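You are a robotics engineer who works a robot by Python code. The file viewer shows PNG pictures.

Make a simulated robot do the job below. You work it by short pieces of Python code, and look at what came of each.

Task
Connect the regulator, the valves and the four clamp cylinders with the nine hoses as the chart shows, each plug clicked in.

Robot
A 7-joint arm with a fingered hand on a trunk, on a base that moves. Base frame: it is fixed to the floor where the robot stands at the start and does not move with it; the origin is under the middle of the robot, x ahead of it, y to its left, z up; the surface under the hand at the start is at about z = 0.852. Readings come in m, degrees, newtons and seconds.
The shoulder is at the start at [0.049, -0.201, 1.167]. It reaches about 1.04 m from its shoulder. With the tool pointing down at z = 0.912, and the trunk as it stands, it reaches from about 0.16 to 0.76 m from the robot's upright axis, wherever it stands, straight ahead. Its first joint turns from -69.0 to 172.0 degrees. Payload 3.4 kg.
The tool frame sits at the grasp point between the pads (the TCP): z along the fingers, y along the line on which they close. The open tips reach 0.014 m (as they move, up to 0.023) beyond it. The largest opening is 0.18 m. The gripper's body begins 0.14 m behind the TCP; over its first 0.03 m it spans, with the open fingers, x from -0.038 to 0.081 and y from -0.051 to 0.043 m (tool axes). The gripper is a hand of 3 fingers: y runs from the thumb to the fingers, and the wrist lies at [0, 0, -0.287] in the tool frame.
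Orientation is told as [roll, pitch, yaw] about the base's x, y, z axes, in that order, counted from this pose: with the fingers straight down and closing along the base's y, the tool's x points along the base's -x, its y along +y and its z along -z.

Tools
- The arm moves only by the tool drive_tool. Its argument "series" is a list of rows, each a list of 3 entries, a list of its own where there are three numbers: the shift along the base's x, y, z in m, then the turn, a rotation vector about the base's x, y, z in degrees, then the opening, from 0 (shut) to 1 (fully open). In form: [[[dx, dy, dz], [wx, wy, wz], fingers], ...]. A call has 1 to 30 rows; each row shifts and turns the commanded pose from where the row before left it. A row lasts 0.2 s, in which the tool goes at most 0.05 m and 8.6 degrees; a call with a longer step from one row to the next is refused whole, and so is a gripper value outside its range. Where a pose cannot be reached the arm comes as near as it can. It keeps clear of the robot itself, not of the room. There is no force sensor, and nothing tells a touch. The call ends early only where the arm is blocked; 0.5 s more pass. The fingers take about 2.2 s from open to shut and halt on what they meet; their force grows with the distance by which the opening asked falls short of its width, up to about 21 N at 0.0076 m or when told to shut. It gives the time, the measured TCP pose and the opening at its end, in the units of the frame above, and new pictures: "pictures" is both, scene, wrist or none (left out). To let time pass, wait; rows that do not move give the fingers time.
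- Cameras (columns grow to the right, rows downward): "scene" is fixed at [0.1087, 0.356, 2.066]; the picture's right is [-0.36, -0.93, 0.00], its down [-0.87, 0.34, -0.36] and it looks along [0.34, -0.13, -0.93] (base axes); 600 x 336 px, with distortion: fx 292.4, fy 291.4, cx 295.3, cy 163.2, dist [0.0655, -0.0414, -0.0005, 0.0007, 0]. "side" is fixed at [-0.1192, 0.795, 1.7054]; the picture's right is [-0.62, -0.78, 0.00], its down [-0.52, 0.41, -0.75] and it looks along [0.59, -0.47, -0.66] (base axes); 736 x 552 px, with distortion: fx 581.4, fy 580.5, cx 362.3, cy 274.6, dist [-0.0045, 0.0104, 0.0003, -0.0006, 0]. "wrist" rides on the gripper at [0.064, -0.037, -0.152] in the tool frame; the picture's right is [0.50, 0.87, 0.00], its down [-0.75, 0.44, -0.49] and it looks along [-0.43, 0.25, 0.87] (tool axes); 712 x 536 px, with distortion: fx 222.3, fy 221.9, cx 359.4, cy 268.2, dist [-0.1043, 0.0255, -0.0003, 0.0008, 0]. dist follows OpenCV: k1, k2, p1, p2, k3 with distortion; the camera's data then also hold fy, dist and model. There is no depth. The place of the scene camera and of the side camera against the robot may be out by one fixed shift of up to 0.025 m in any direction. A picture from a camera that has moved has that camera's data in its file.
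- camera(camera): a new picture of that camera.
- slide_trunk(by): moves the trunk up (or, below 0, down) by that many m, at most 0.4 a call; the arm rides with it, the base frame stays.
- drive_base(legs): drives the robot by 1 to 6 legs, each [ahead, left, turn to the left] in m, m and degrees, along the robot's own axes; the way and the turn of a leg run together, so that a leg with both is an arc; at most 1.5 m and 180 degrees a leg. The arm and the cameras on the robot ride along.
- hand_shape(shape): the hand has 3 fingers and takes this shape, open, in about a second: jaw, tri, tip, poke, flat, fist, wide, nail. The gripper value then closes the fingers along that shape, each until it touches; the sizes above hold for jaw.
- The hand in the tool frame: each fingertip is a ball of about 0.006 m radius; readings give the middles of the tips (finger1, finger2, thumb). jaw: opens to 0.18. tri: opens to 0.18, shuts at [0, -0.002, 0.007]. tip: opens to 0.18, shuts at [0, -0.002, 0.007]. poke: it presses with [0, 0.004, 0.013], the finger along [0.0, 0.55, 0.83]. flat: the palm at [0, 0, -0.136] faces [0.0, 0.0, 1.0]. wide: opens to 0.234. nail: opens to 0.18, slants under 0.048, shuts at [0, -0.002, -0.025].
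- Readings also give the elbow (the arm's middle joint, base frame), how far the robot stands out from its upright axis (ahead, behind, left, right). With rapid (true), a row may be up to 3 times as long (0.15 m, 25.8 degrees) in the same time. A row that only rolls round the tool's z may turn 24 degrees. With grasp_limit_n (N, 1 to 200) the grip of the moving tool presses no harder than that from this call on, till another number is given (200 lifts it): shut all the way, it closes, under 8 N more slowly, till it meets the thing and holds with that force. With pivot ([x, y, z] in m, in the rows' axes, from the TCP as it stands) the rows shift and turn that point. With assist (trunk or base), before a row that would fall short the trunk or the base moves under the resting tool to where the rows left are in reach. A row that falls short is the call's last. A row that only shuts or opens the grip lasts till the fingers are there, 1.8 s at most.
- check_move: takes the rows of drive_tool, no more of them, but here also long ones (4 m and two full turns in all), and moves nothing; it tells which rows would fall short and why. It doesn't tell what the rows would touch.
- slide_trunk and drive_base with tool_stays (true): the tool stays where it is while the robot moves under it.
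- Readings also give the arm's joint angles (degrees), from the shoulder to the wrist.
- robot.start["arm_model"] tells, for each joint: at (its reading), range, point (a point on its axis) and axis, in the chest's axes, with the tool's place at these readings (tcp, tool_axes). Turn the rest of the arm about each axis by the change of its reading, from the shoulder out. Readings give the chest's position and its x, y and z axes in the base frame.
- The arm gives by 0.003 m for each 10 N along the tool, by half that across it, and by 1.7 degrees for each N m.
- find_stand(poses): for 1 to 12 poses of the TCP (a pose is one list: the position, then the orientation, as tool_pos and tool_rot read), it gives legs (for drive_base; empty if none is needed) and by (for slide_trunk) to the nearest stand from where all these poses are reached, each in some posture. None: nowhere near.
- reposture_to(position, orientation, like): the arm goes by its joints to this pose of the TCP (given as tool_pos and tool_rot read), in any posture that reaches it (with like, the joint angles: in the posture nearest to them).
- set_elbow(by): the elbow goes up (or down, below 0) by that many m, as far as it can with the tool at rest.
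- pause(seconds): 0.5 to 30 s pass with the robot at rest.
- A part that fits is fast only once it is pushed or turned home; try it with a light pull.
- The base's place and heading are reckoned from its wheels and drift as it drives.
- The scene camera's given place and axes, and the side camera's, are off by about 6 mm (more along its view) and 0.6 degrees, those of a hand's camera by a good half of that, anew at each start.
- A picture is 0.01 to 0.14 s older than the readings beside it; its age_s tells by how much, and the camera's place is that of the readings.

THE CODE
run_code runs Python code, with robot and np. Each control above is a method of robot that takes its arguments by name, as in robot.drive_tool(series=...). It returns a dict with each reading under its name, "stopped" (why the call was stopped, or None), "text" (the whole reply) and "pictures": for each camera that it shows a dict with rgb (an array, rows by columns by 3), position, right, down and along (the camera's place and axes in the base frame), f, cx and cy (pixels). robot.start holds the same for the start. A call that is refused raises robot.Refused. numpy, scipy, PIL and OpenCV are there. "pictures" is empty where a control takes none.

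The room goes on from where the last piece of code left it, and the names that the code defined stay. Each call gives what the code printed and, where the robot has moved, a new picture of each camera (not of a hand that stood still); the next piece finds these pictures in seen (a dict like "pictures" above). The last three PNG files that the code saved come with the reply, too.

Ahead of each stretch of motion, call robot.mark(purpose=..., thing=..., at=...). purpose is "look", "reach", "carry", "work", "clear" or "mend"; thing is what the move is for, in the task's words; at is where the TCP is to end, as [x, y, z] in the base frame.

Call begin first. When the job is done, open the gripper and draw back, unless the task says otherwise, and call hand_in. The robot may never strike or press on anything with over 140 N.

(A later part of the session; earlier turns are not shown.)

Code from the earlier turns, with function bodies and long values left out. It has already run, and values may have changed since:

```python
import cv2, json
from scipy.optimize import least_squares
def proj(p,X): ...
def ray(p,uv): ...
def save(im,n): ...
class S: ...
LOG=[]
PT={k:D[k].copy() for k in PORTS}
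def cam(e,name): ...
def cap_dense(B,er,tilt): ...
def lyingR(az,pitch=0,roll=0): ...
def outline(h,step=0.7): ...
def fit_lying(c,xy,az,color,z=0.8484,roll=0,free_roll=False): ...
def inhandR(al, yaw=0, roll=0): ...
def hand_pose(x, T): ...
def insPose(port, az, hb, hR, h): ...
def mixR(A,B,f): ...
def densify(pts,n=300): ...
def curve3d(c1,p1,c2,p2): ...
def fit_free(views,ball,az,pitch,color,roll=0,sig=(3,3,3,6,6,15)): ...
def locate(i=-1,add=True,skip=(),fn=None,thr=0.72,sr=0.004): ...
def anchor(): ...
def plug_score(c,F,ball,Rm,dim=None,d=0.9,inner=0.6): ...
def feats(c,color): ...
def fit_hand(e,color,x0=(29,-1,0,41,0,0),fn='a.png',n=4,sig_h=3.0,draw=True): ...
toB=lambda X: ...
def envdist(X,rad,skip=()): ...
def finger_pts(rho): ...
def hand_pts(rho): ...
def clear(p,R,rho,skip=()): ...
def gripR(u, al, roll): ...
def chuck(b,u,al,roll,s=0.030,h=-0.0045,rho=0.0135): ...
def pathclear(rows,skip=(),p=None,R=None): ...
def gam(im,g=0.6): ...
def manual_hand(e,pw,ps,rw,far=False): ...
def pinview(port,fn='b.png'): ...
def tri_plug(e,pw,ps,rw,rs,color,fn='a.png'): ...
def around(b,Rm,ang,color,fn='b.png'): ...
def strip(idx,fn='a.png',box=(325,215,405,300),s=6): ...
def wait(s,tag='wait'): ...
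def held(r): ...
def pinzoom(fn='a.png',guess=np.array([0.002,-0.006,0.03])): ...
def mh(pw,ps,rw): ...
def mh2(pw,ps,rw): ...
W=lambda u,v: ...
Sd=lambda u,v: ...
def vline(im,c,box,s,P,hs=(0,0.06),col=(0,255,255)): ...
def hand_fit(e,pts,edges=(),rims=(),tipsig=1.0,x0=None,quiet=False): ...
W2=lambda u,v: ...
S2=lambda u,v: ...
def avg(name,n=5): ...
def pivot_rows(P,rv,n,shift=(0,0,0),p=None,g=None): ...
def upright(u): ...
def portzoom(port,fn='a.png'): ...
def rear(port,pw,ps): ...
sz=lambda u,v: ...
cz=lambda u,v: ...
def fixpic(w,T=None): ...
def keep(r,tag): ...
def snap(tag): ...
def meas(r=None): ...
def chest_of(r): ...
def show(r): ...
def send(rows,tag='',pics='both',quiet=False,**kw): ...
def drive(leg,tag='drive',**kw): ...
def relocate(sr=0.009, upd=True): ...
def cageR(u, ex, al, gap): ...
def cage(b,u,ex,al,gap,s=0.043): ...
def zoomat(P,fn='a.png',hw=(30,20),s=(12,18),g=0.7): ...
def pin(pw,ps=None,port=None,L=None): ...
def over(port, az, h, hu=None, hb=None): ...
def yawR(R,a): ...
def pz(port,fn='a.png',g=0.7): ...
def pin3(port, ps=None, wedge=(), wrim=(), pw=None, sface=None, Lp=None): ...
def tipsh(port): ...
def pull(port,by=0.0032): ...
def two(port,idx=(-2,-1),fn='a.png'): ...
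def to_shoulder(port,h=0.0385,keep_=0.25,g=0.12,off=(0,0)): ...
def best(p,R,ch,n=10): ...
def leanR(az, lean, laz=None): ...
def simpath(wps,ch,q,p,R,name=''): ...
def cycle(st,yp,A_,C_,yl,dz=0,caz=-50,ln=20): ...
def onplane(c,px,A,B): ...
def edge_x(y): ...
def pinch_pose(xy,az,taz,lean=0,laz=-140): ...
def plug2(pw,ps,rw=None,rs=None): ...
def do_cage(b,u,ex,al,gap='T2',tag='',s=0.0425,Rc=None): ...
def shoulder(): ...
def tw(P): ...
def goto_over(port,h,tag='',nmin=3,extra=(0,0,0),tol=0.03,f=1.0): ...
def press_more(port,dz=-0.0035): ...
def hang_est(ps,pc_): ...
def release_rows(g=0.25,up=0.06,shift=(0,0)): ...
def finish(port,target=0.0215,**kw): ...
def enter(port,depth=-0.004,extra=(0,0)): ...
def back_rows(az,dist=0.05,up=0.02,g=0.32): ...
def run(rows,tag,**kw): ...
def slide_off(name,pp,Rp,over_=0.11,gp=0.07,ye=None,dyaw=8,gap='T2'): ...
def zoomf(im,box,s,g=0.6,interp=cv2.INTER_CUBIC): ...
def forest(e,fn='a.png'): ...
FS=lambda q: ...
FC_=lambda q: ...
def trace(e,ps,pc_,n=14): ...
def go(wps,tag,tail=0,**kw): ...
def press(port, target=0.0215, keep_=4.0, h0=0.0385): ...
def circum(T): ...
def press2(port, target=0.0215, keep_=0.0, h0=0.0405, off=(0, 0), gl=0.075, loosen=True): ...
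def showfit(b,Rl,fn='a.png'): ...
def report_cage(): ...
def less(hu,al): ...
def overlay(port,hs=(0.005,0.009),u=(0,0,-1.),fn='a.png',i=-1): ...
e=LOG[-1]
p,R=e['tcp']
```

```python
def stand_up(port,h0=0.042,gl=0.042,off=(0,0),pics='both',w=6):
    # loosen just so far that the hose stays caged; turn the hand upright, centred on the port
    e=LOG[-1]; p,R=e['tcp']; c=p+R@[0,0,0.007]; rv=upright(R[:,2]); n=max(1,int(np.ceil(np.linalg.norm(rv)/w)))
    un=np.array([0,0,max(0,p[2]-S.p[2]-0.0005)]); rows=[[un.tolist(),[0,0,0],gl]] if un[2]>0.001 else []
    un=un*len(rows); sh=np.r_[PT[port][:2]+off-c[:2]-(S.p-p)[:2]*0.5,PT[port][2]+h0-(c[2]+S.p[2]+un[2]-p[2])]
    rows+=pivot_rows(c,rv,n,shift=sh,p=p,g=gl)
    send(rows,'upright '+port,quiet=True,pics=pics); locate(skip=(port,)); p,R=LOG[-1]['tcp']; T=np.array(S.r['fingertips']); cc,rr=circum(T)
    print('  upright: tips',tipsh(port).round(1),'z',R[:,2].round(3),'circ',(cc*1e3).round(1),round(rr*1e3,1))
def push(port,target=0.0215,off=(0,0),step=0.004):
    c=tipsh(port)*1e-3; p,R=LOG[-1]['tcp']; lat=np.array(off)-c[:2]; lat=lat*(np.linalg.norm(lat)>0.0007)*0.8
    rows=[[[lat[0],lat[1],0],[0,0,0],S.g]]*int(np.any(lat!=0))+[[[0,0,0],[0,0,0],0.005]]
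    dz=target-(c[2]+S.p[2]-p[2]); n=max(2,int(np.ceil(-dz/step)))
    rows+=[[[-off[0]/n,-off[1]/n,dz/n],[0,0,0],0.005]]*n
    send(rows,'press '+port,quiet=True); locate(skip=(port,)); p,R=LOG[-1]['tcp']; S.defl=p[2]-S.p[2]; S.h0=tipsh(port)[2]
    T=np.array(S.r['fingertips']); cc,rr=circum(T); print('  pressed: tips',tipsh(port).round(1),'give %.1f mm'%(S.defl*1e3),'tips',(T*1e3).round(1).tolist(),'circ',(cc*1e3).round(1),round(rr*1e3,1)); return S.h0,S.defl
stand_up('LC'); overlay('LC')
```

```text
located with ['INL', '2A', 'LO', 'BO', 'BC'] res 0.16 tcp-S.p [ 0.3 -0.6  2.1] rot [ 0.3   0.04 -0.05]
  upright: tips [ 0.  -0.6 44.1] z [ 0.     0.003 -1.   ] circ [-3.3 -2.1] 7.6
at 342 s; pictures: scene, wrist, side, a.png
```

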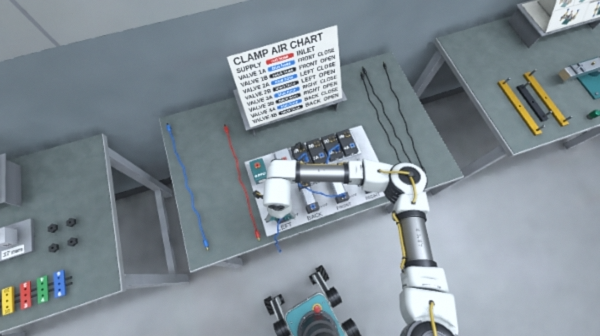

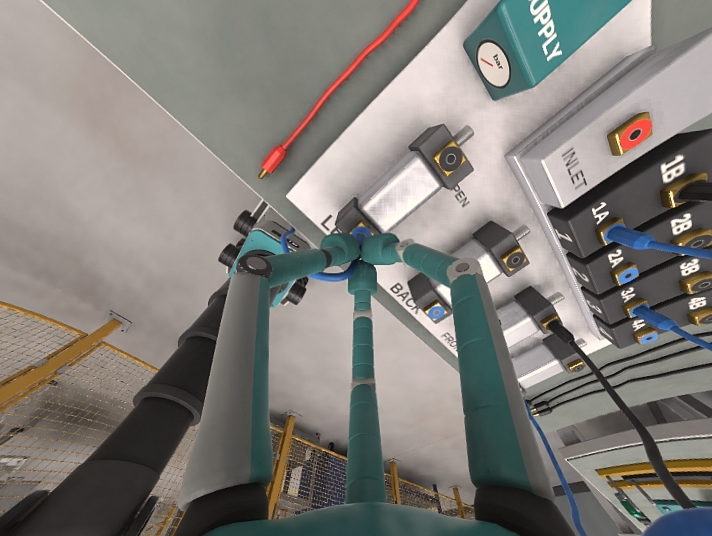

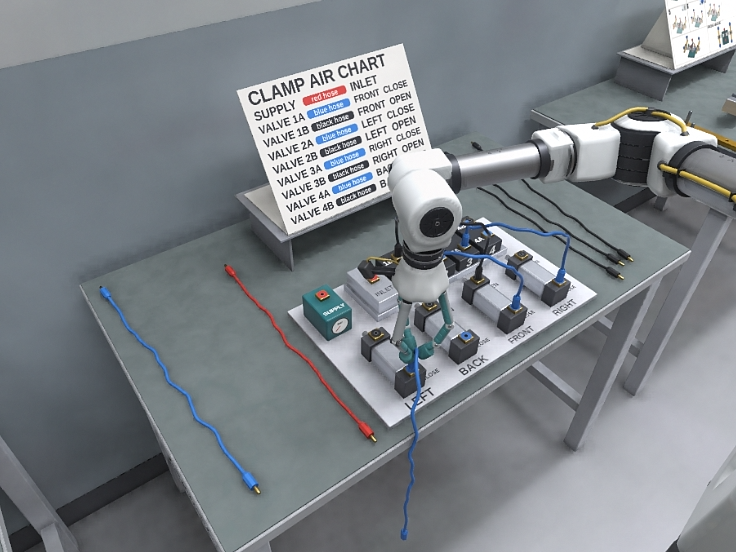

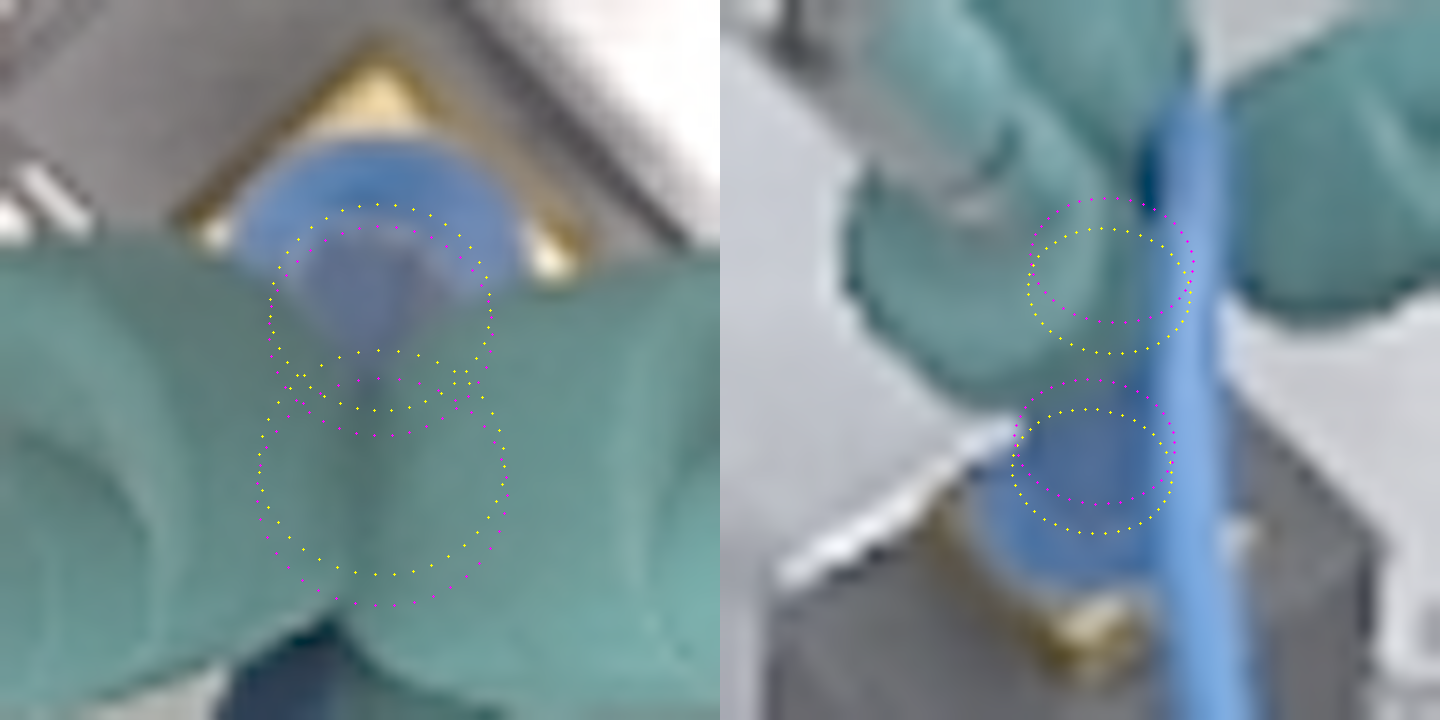

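```python
print((np.array(S.r['fingertips'])*1e3).round(1).tolist(),S.r['gripper_width']); e=LOG[-1]; p,R=e['tcp']; print(((np.array(e['r']['fingertips'])@R.T+p-PT['LC'])*1e3).round(1))
for e in LOG[-30:]:
    print(e['tag'],round(e['r']['gripper_width']*1e3,1),(np.array(e['r']['fingertips'])*1e3).round(1).tolist())
portzoom('LC')
```

```text
[[3.0, 2.2, 4.1], [-7.4, 4.3, 6.5], [0.2, -8.9, 5.8]] 0.0073
[[ 3.5 -2.  47. ]
 [-6.1 -6.6 44.6]
 [-2.   8.1 45.3]]
just above 1A 6.1 [[6.2, 3.2, 6.0], [-7.3, 5.6, 6.8], [-0.3, -10.0, 7.0]]
enter 1A 6.1 [[6.2, 3.2, 6.0], [-7.3, 5.6, 6.8], [-0.3, -10.0, 7.0]]
press 1A 8.7 [[5.4, 3.6, 5.3], [-6.1, 7.0, 7.5], [-0.2, -8.7, 6.1]]
pull 1A 7.5 [[5.3, 4.1, 4.7], [-5.6, 7.2, 6.4], [-0.2, -8.7, 6.1]]
press 1A 0.5 [[6.8, 3.8, 8.4], [-7.5, 4.5, 7.5], [0.6, -6.5, 7.6]]
pull 1A 0.0 [[6.9, 2.8, 9.3], [-7.5, 4.5, 7.5], [0.0, -7.8, 8.3]]
pull 1A b 0.0 [[5.2, -1.3, 8.5], [-6.8, 4.9, 7.5], [-0.5, -6.7, 8.2]]
pre hang b2 36.5 [[22.6, 13.1, 8.1], [-21.7, 12.0, 6.6], [0.2, -24.5, 7.8]]
cage b2b 8.0 [[6.0, 3.2, 7.0], [-7.9, 4.5, 7.1], [-0.3, -10.4, 6.9]]
above FC 6.0 [[4.9, 2.4, 6.2], [-6.4, 4.9, 6.4], [0.1, -9.1, 7.4]]
just above FC 6.0 [[4.9, 2.4, 6.2], [-6.4, 4.9, 6.4], [0.1, -9.1, 7.4]]
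enter FC 6.0 [[4.9, 2.4, 6.2], [-6.4, 4.9, 6.4], [0.1, -9.1, 7.4]]
press FC 10.0 [[5.0, 3.4, 4.7], [-7.9, 7.1, 6.4], [0.2, -9.3, 6.3]]
press+ FC 11.1 [[3.9, 2.3, 5.3], [-8.4, 7.7, 6.1], [-0.3, -10.5, 5.2]]
pull FC 6.0 [[3.5, 2.0, 6.2], [-7.9, 8.1, 7.2], [0.0, -9.4, 6.4]]
loosen FC 18.2 [[12.5, 8.7, 8.4], [-13.9, 7.7, 6.8], [0.0, -16.0, 7.3]]
upright FC 13.4 [[11.7, 7.1, 6.7], [-12.1, 7.5, 8.3], [-0.7, -12.4, 8.0]]
press FC 1.5 [[7.7, 3.6, 7.8], [-8.8, 4.7, 6.9], [-0.7, -7.4, 7.2]]
pull FC 0.0 [[5.5, 2.4, 7.6], [-7.8, 5.4, 7.7], [-0.4, -7.1, 7.7]]
above b3 32.1 [[19.4, 11.2, 6.7], [-19.4, 11.1, 6.6], [0.1, -22.1, 6.5]]
dragged b3 17.5 [[6.8, 3.7, 4.0], [-6.9, 3.1, 4.5], [-0.1, -13.1, 6.0]]
drooped b3 36.2 [[21.6, 11.8, 7.0], [-21.1, 11.7, 7.6], [0.3, -24.1, 7.3]]
cage b3 3.4 [[2.6, 1.3, 5.3], [-7.4, 4.9, 7.0], [0.7, -8.3, 7.5]]
cage b3 again 0.1 [[6.8, 3.0, 6.4], [-7.9, 7.8, 9.3], [-0.1, -6.3, 9.4]]
top b3 0.1 [[3.1, 3.2, 6.0], [-6.3, 5.8, 9.0], [-0.4, -6.2, 8.6]]
above LC 0.1 [[2.3, 4.9, 5.4], [-7.0, 3.5, 9.1], [-0.4, -6.2, 8.6]]
just above LC 0.1 [[2.3, 3.9, 4.6], [-6.6, 4.7, 8.3], [0.0, -5.3, 8.3]]
enter LC 0.1 [[2.3, 3.9, 4.6], [-6.6, 4.7, 8.3], [0.0, -5.3, 8.3]]
straighten LC 0.1 [[2.3, 3.9, 4.6], [-7.1, 3.7, 9.0], [0.0, -5.3, 8.3]]
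upright LC 7.3 [[3.0, 2.2, 4.1], [-7.4, 4.3, 6.5], [0.2, -8.9, 5.8]]
  tips-port [[3.5, -2.0, 47.0], [-6.1, -6.6, 44.6], [-2.0, 8.1, 45.3]]
at 342 s; pictures: a.png
```

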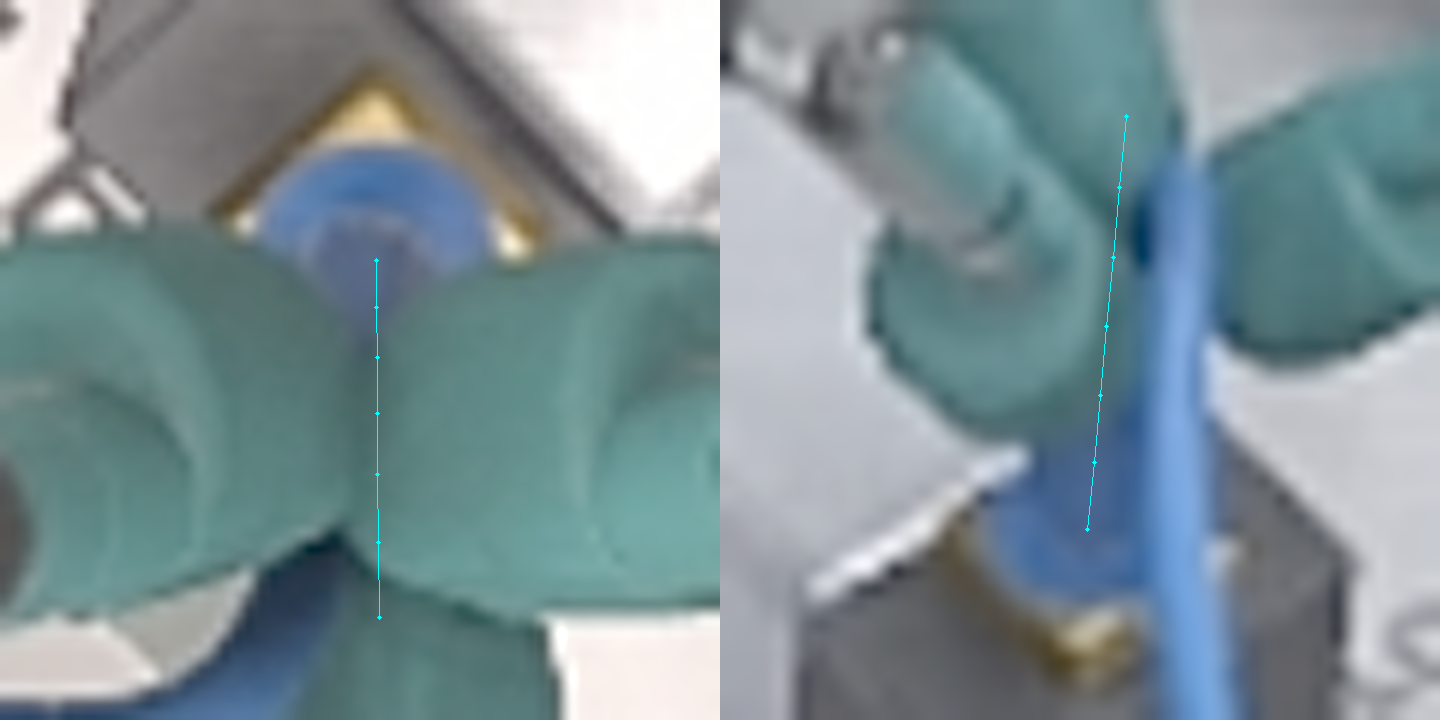

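```python
def hosepos(port):
    e=LOG[-1]; p,R=e['tcp']; T=np.array(e['r']['fingertips']); cc,rr=circum(T); return (p+R@np.r_[cc,T[:,2].mean()]-PT[port])
c=hosepos('LC'); print(c*1e3)
send([[[-c[0],-c[1],0.001],[0,0,0],S.g],[[0,0,-0.002],[0,0,0],S.g],[[0,0,-0.002],[0,0,0],S.g]],'ease LC',quiet=True); locate(skip=('LC',)); print(hosepos('LC')*1e3,tipsh('LC')); overlay('LC')
```

```text
[-3.6807  0.6407 45.6329]
  located with ['INL', '2A', 'LO', 'BO', 'BC'] res 0.16 tcp-S.p [-0.2 -1.2  3.5] rot [0.36 0.11 0.07]
[ 2.3119 -1.5584 42.7501] [ 3.2362 -1.8767 42.4809]
at 345 s; pictures: scene, wrist, side, a.png
```

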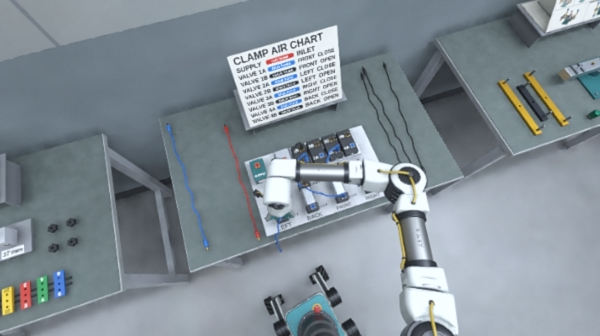

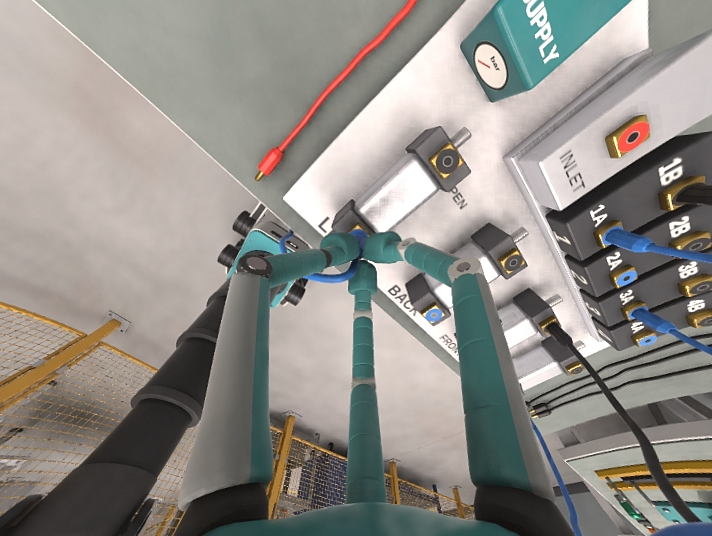

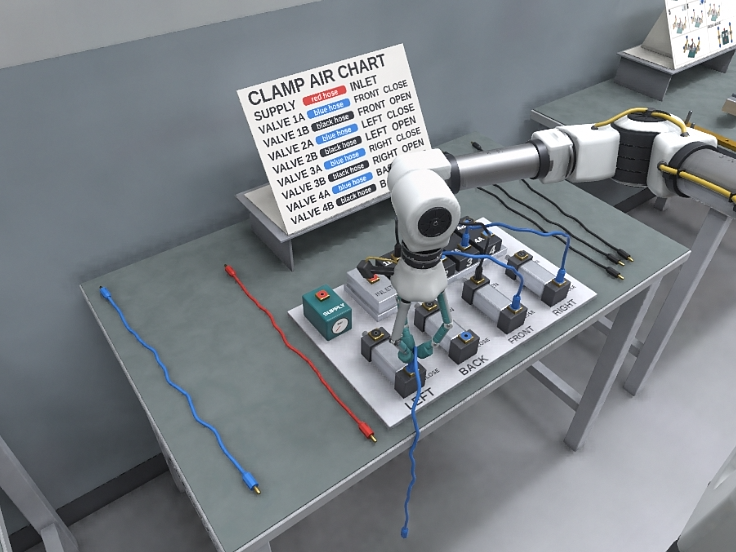

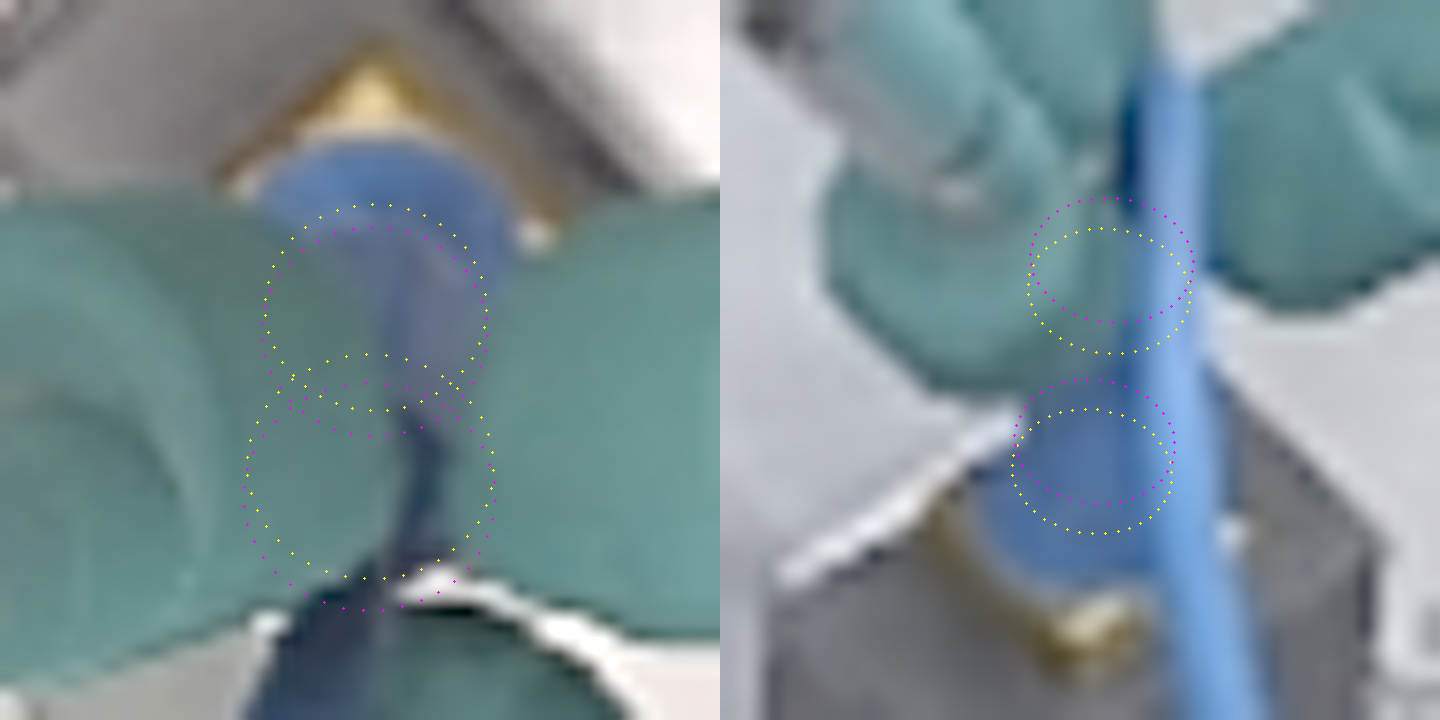

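```python
print((np.array(S.r['fingertips'])*1e3).round(1).tolist(),S.r['gripper_width'])
c=hosepos('LC')
send([[[-c[0]*0.9,-c[1]*0.9,0.002],[0,0,0],S.g],[[0,0,0],[0,0,0],0.005],[[0,0,-0.003],[0,0,0],0.005],[[0,0,-0.003],[0,0,0],0.005]],'ease LC 2',quiet=True); locate(skip=('LC',)); print(hosepos('LC')*1e3,tipsh('LC')); overlay('LC'); print((np.array(S.r['fingertips'])*1e3).round(1).tolist(),S.r['gripper_width'])
```

```text
[[7.5, 3.3, 7.0], [-7.7, 5.5, 7.3], [-0.8, -9.7, 5.9]] 0.0056
  located with ['INL', '2A', 'LO', 'BO', 'BC'] res 0.16 tcp-S.p [ 0.7 -1.3  3.6] rot [ 0.25 -0.   -0.06]
[-8.018  -0.1471 38.2685] [ 2.0203 -0.5269 38.5766]
[[2.5, -0.1, 7.6], [-1.0, 6.1, 6.0], [-0.4, -11.2, 8.3]] 0.0007
at 347 s; pictures: scene, wrist, side, a.png
```

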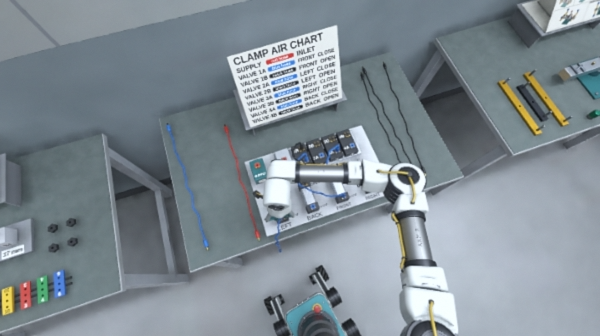

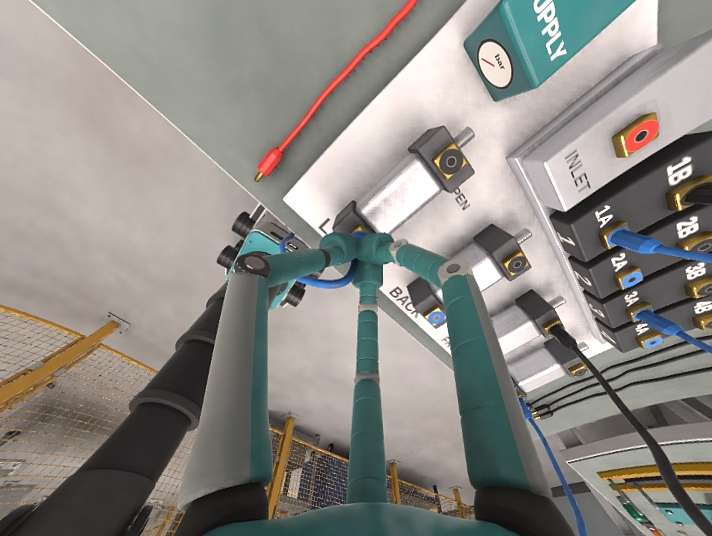

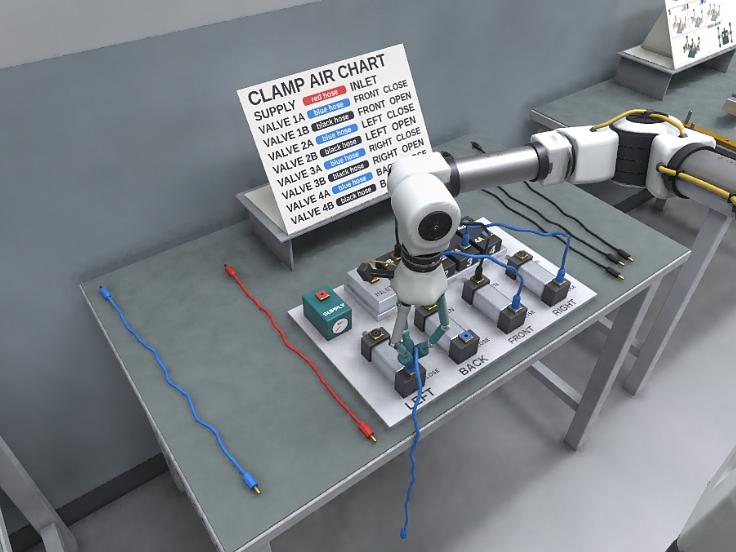

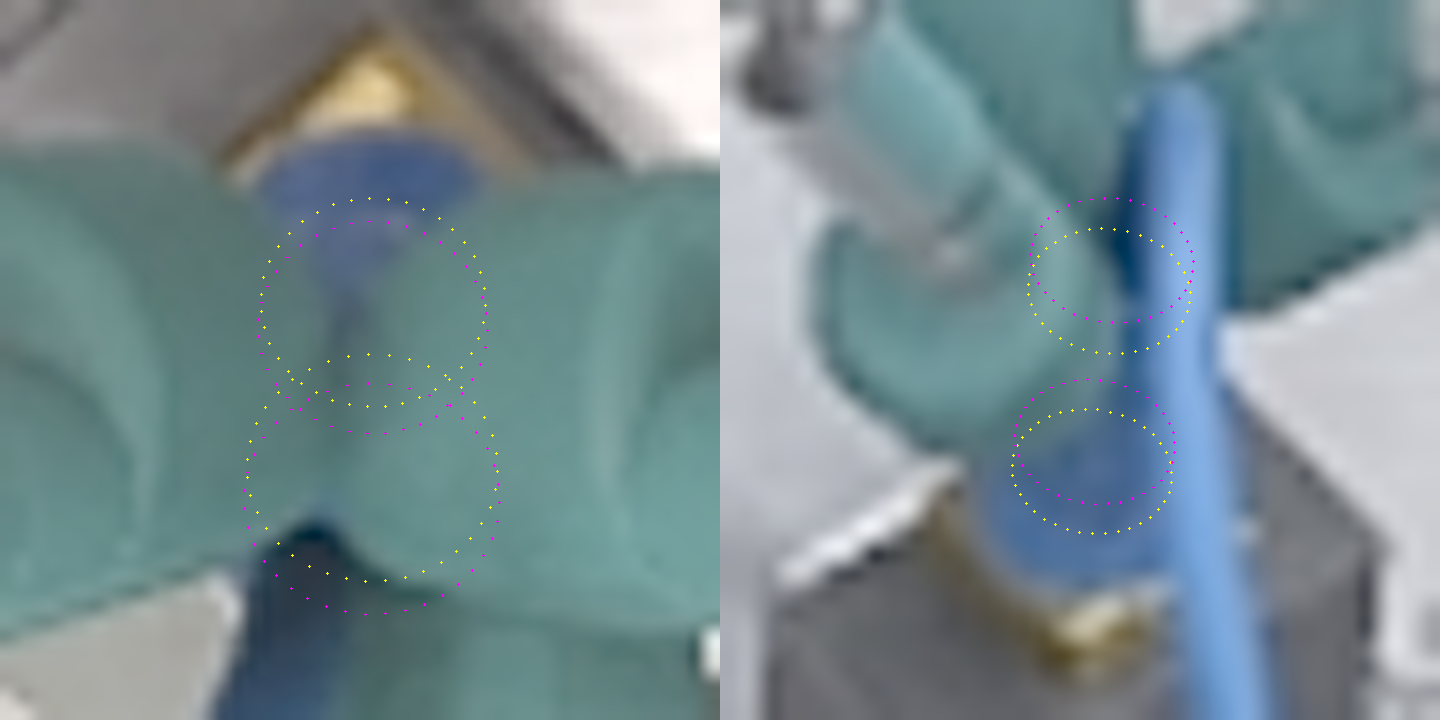

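```python
robot.mark(purpose='mend',thing='blue plug in LEFT CLOSE: grip anew',at=(PT['LC']+[0,0,0.044]).tolist())
c=tipsh('LC')*1e-3; p,R=LOG[-1]['tcp']
send([[[0,0,float(p[2]-S.p[2])],[0,0,0],0.13],[[-0.003-c[0],-c[1],0.036-c[2]],[0,0,0],0.13]],'open LC',quiet=True); locate(skip=('LC',)); portzoom('LC'); overlay('LC',fn='b.png'); portzoom('LC')
```

```text
located with ['INL', '2A', 'LO', 'BO', 'BC'] res 0.15 tcp-S.p [-0.4 -0.9  0.8] rot [ 0.21  0.18 -0.03]
  tips-port [[12.7, -4.8, 36.4], [-17.3, -12.3, 36.6], [-9.9, 18.9, 36.2]]
  tips-port [[12.7, -4.8, 36.4], [-17.3, -12.3, 36.6], [-9.9, 18.9, 36.2]]
at 348 s; pictures: scene, wrist, side, b.png, a.png
```

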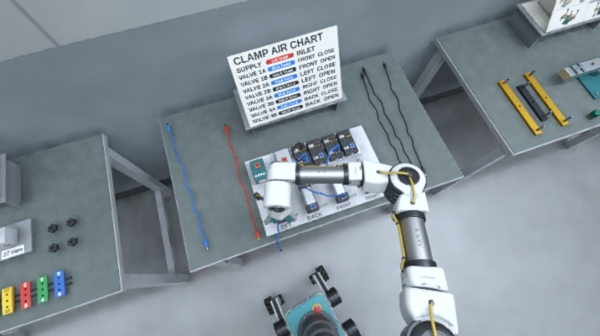

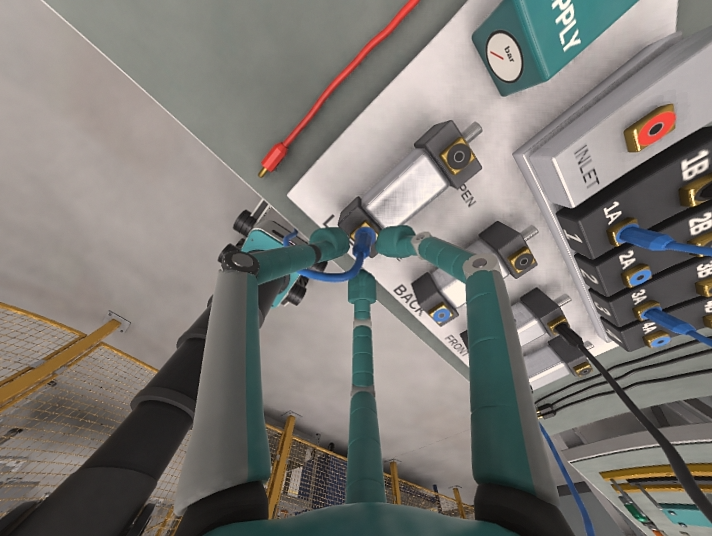

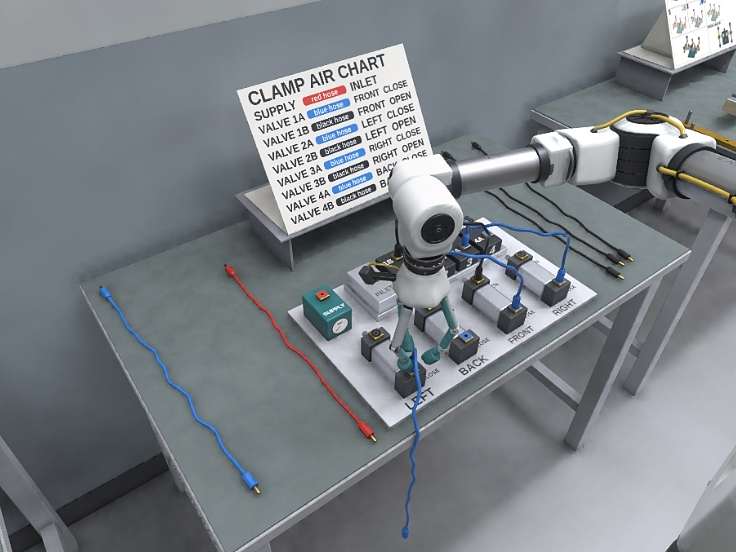

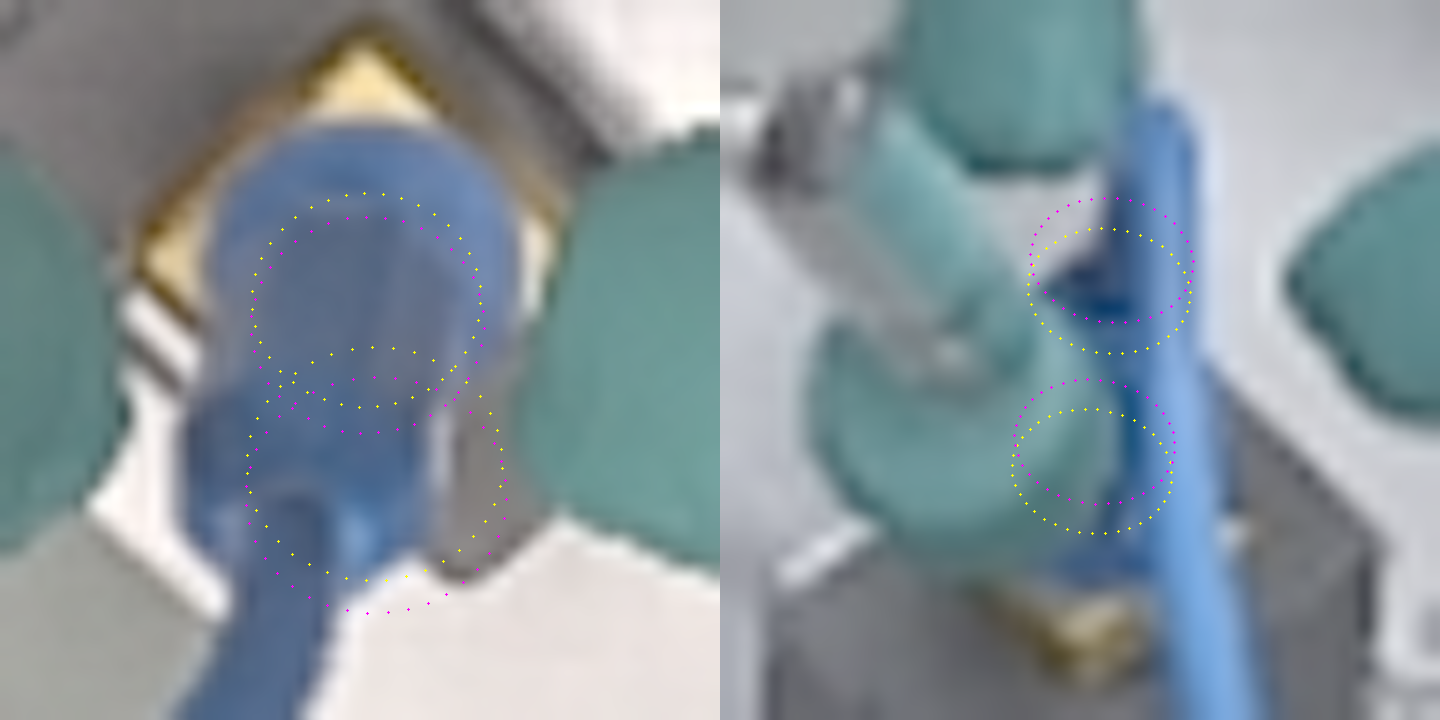

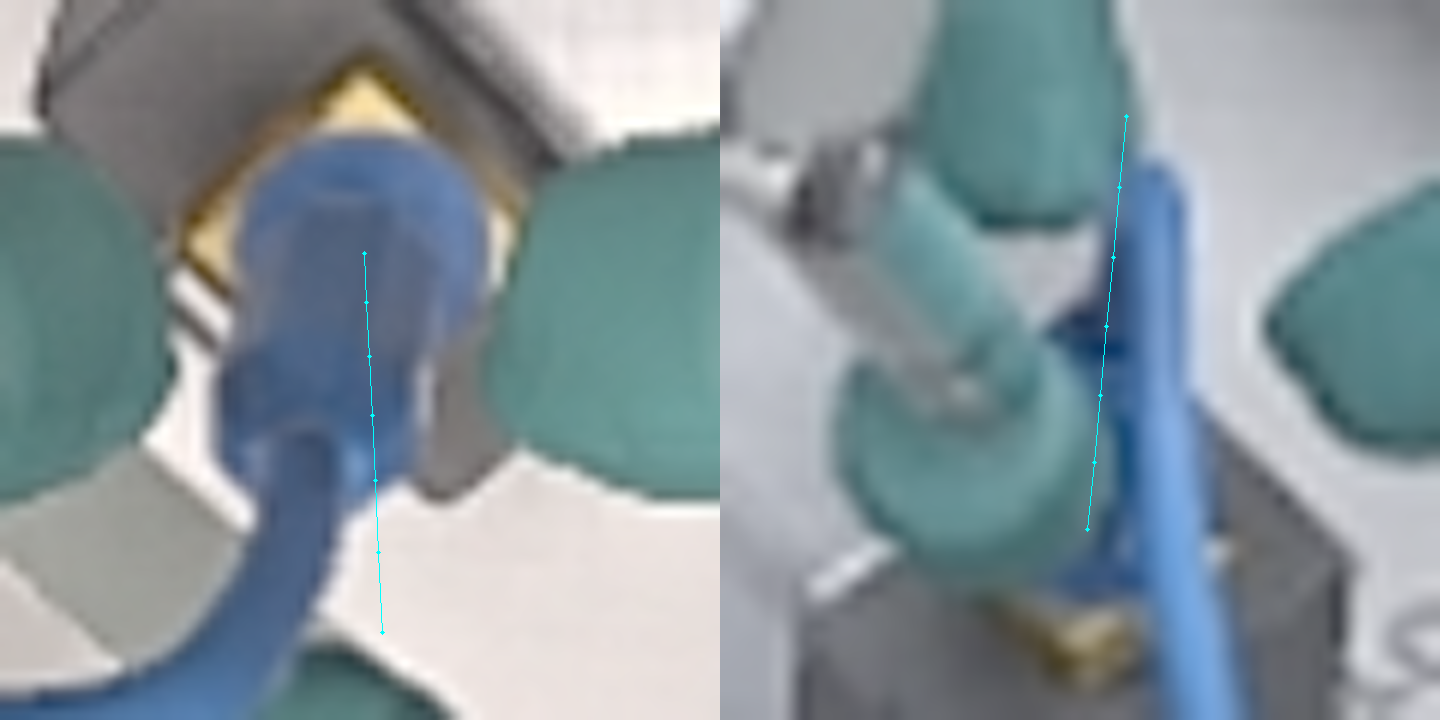

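```python
def fit_standing(port,prear,pfar=None,h=None):
    # plug standing in the hole: the pin's ball on the port's axis; rear centre seen at prear, far edge of its face at pfar
    e=LOG[-1]; c=e['cam']; P=PT[port]
    def un(x):
        u=np.array([x[0],x[1],42.]); u/=np.linalg.norm(u); ball=P+[0,0,(x[2]-12)*1e-3]; return ball,u
    def f(x):
        ball,u=un(x); o=list((proj(c,ball+0.042*u)[0]-W2(*prear))/0.3)
        if pfar is not None:
            O=ball+0.012*u; d=ray(c,W2(*pfar))[0]; X=c['position']+d*((O-c['position'])@u)/(d@u); o.append((np.linalg.norm(X-O)*1e3-6.3)/0.4)
        o.append((x[2]-(h or 7))/1.5); return np.array(o)
    s_=least_squares(f,[0,0,7.]); ball,u=un(s_.x); B=ball+0.042*u; print('  face %.1f'%s_.x[2],'rear-port',((B-P)*1e3).round(1),'res',s_.fun.round(1)); return B,u
B,ua=fit_standing('LC',(301,452),(352,200))
cs=cam(LOG[-1],'side'); print((proj(cs,B)[0]+.5-S.bx[1][:2])*18+[720,0]); print(tipsh('LC'))
```

```text
face 6.3 rear-port [-3.3  3.4 36. ] res [ 0.  -0.1  0.7 -0.5]
[1106.7658  323.8069]
[-4.1381  0.4117 36.7658]
at 348 s; pictures: none, as the robot has not moved
```

```python
c=tipsh('LC')*1e-3; d=(B-PT['LC'])+[-0.0005,0.0003,0.0022]-c; print(d*1e3)
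send([[d.tolist(),[0,0,0],0.1],[[0,0,0],[0,0,0],0.09],[[0,0,0],[0,0,0],0.005]],'close LC',quiet=True); locate(skip=('LC',)); print(hosepos('LC')*1e3,tipsh('LC')); overlay('LC'); print((np.array(S.r['fingertips'])*1e3).round(1).tolist(),S.r['gripper_width'])
```

```text
[0.3835 3.3161 1.4239]
  located with ['INL', '2A', 'LO', 'BO', 'BC'] res 0.15 tcp-S.p [ 0.8 -0.9  1.7] rot [0.3  0.11 0.01]
[-3.0761 -0.0701 39.9702] [-2.4849  3.743  39.1488]
[[6.9, 3.0, 6.8], [-9.6, 6.0, 6.3], [0.3, -4.7, 5.4]] 0.0065
at 351 s; pictures: scene, wrist, side, a.png
```

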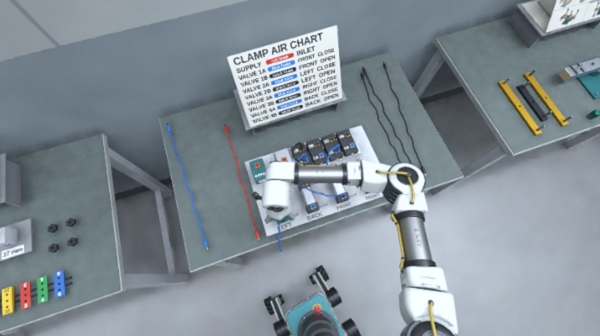

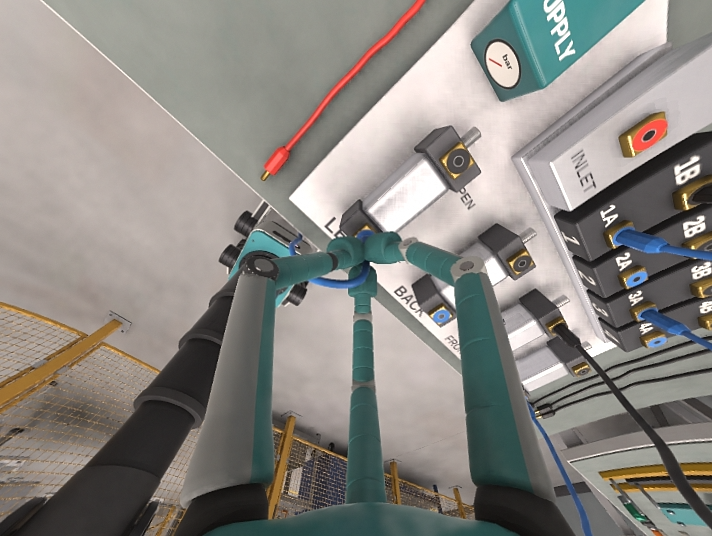

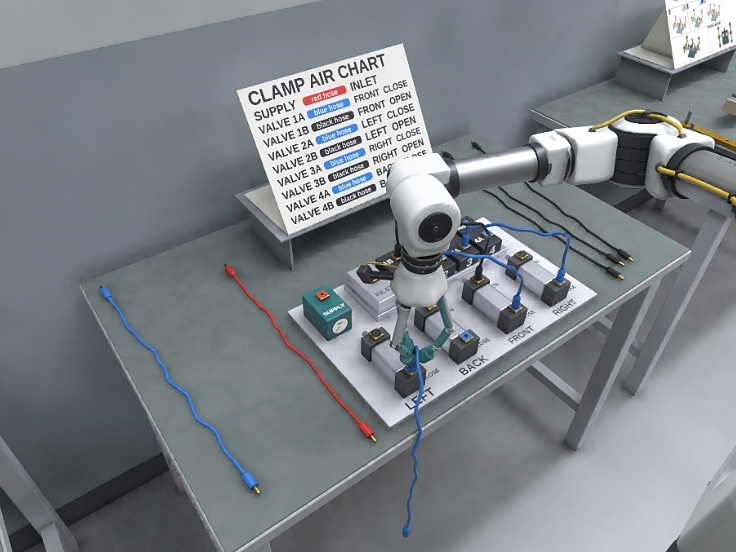

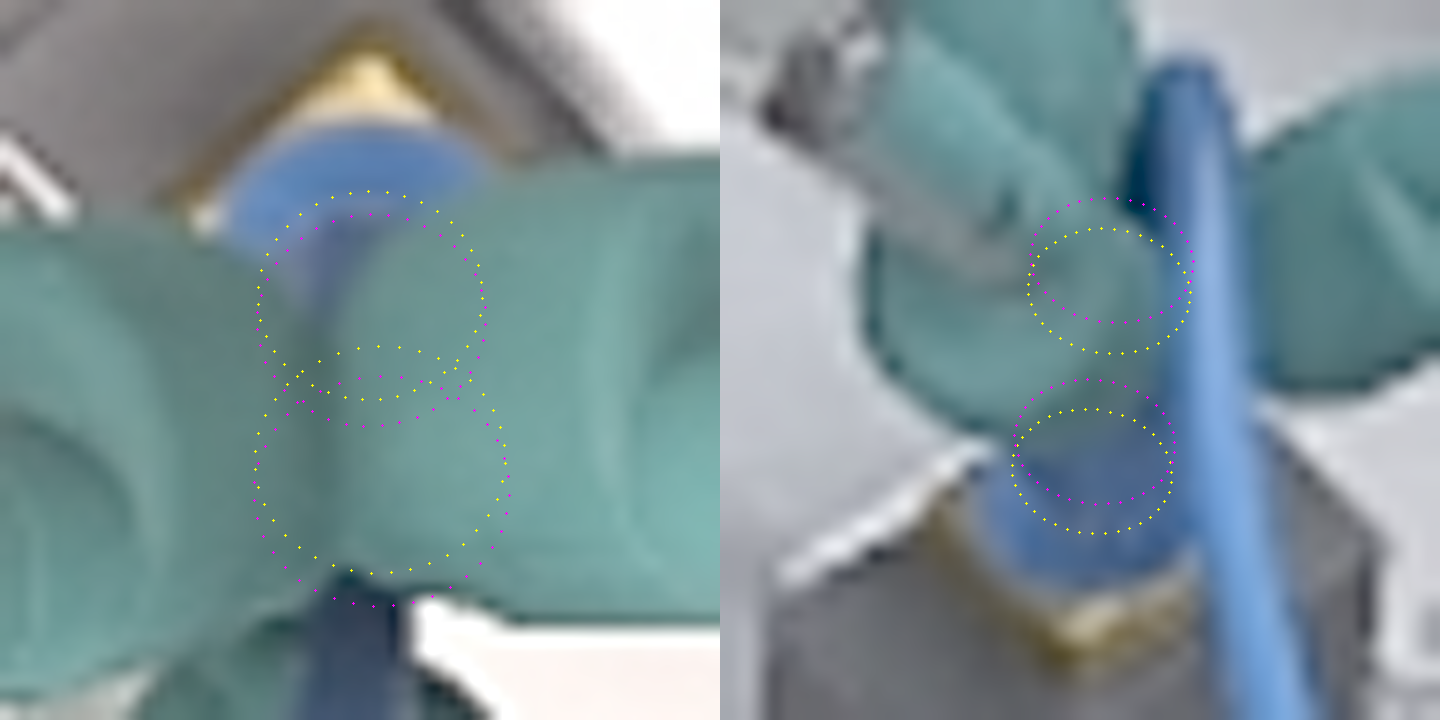

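```python
robot.mark(purpose='work',thing='press blue plug into LEFT CLOSE',at=(PT['LC']+[0,0,0.038]).tolist())
def st(port):
    locate(skip=(port,)); p,R=LOG[-1]['tcp']; T=np.array(S.r['fingertips']); cc,rr=circum(T); S.defl=p[2]-S.p[2]
    print('  hose',(hosepos(port)*1e3).round(1),'tips',tipsh(port).round(1),'give %.1f'%(S.defl*1e3),(T*1e3).round(1).tolist(),'circ',(cc*1e3).round(1),round(rr*1e3,1))
send([[[0.003,-0.0007,0],[0,0,0],0.005],[[0,0,-0.003],[0,0,0],0.005],[[0,0,-0.003],[0,0,0],0.005]],'press LC a',quiet=True); st('LC'); overlay('LC')
```

```text
located with ['INL', '2A', 'LO', 'BO', 'BC'] res 0.21 tcp-S.p [0.5 0.2 5. ] rot [ 0.29  0.1  -0.07]
  hose [-0.4  0.3 37.3] tips [ 0.2  4.1 36.5] give 5.0 [[6.9, 3.0, 6.8], [-9.6, 6.0, 6.3], [0.3, -4.7, 5.4]] circ [-1.5  3.5] 8.4
at 352 s; pictures: scene, wrist, side, a.png
```

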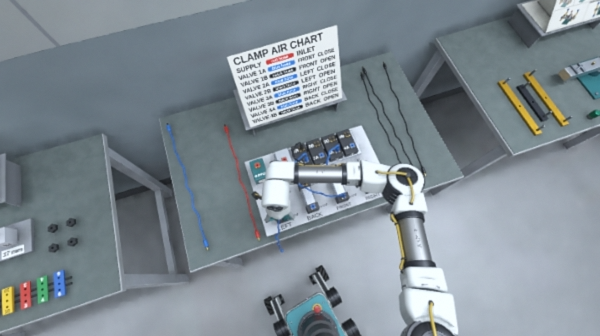

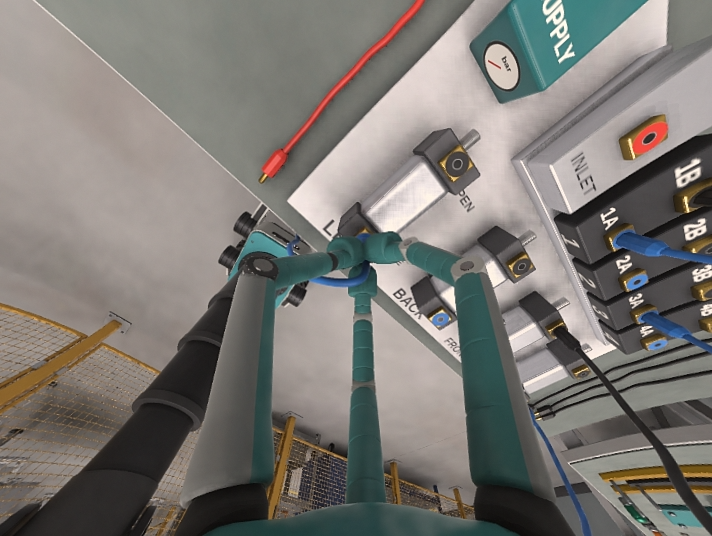

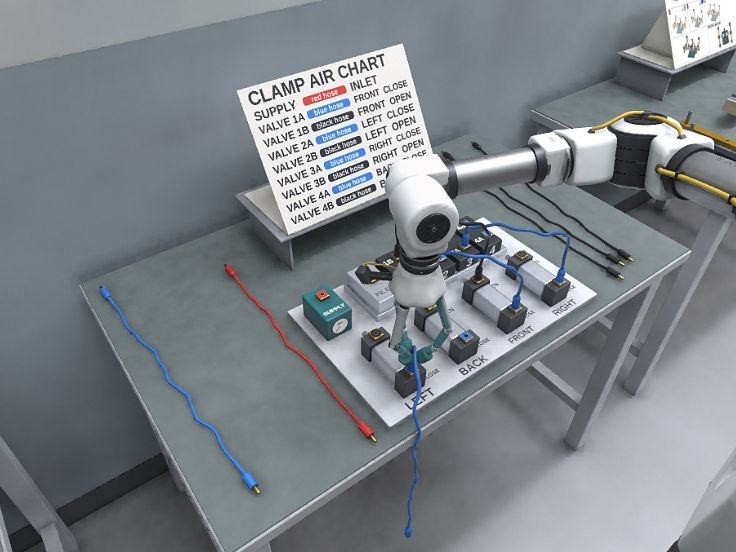

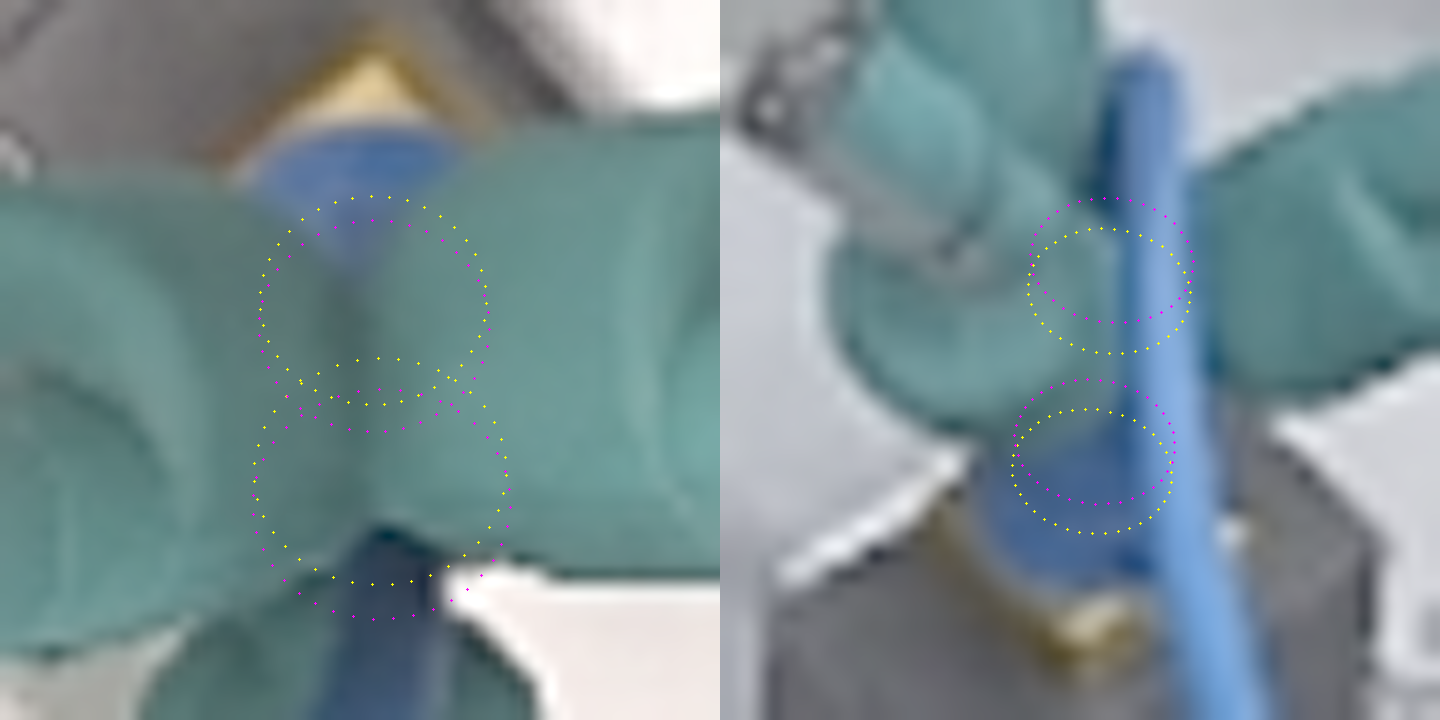

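```python
send([[[0,0,-0.0033],[0,0,0],0.005]]*3,'press LC b',quiet=True); st('LC'); two('LC'); overlay('LC',hs=(0,0.005),fn='b.png')
```

```text
located with ['INL', '2A', 'LO', 'BO', 'BC'] res 0.24 tcp-S.p [0.9 0.4 9. ] rot [ 0.31  0.11 -0.1 ]
  hose [-0.5  0.7 32.1] tips [ 0.6  4.3 30.5] give 9.0 [[6.2, 3.3, 4.6], [-9.6, 6.0, 6.3], [0.3, -4.7, 5.4]] circ [-2.   3.1] 8.2
at 354 s; pictures: scene, wrist, side, a.png, b.png
```

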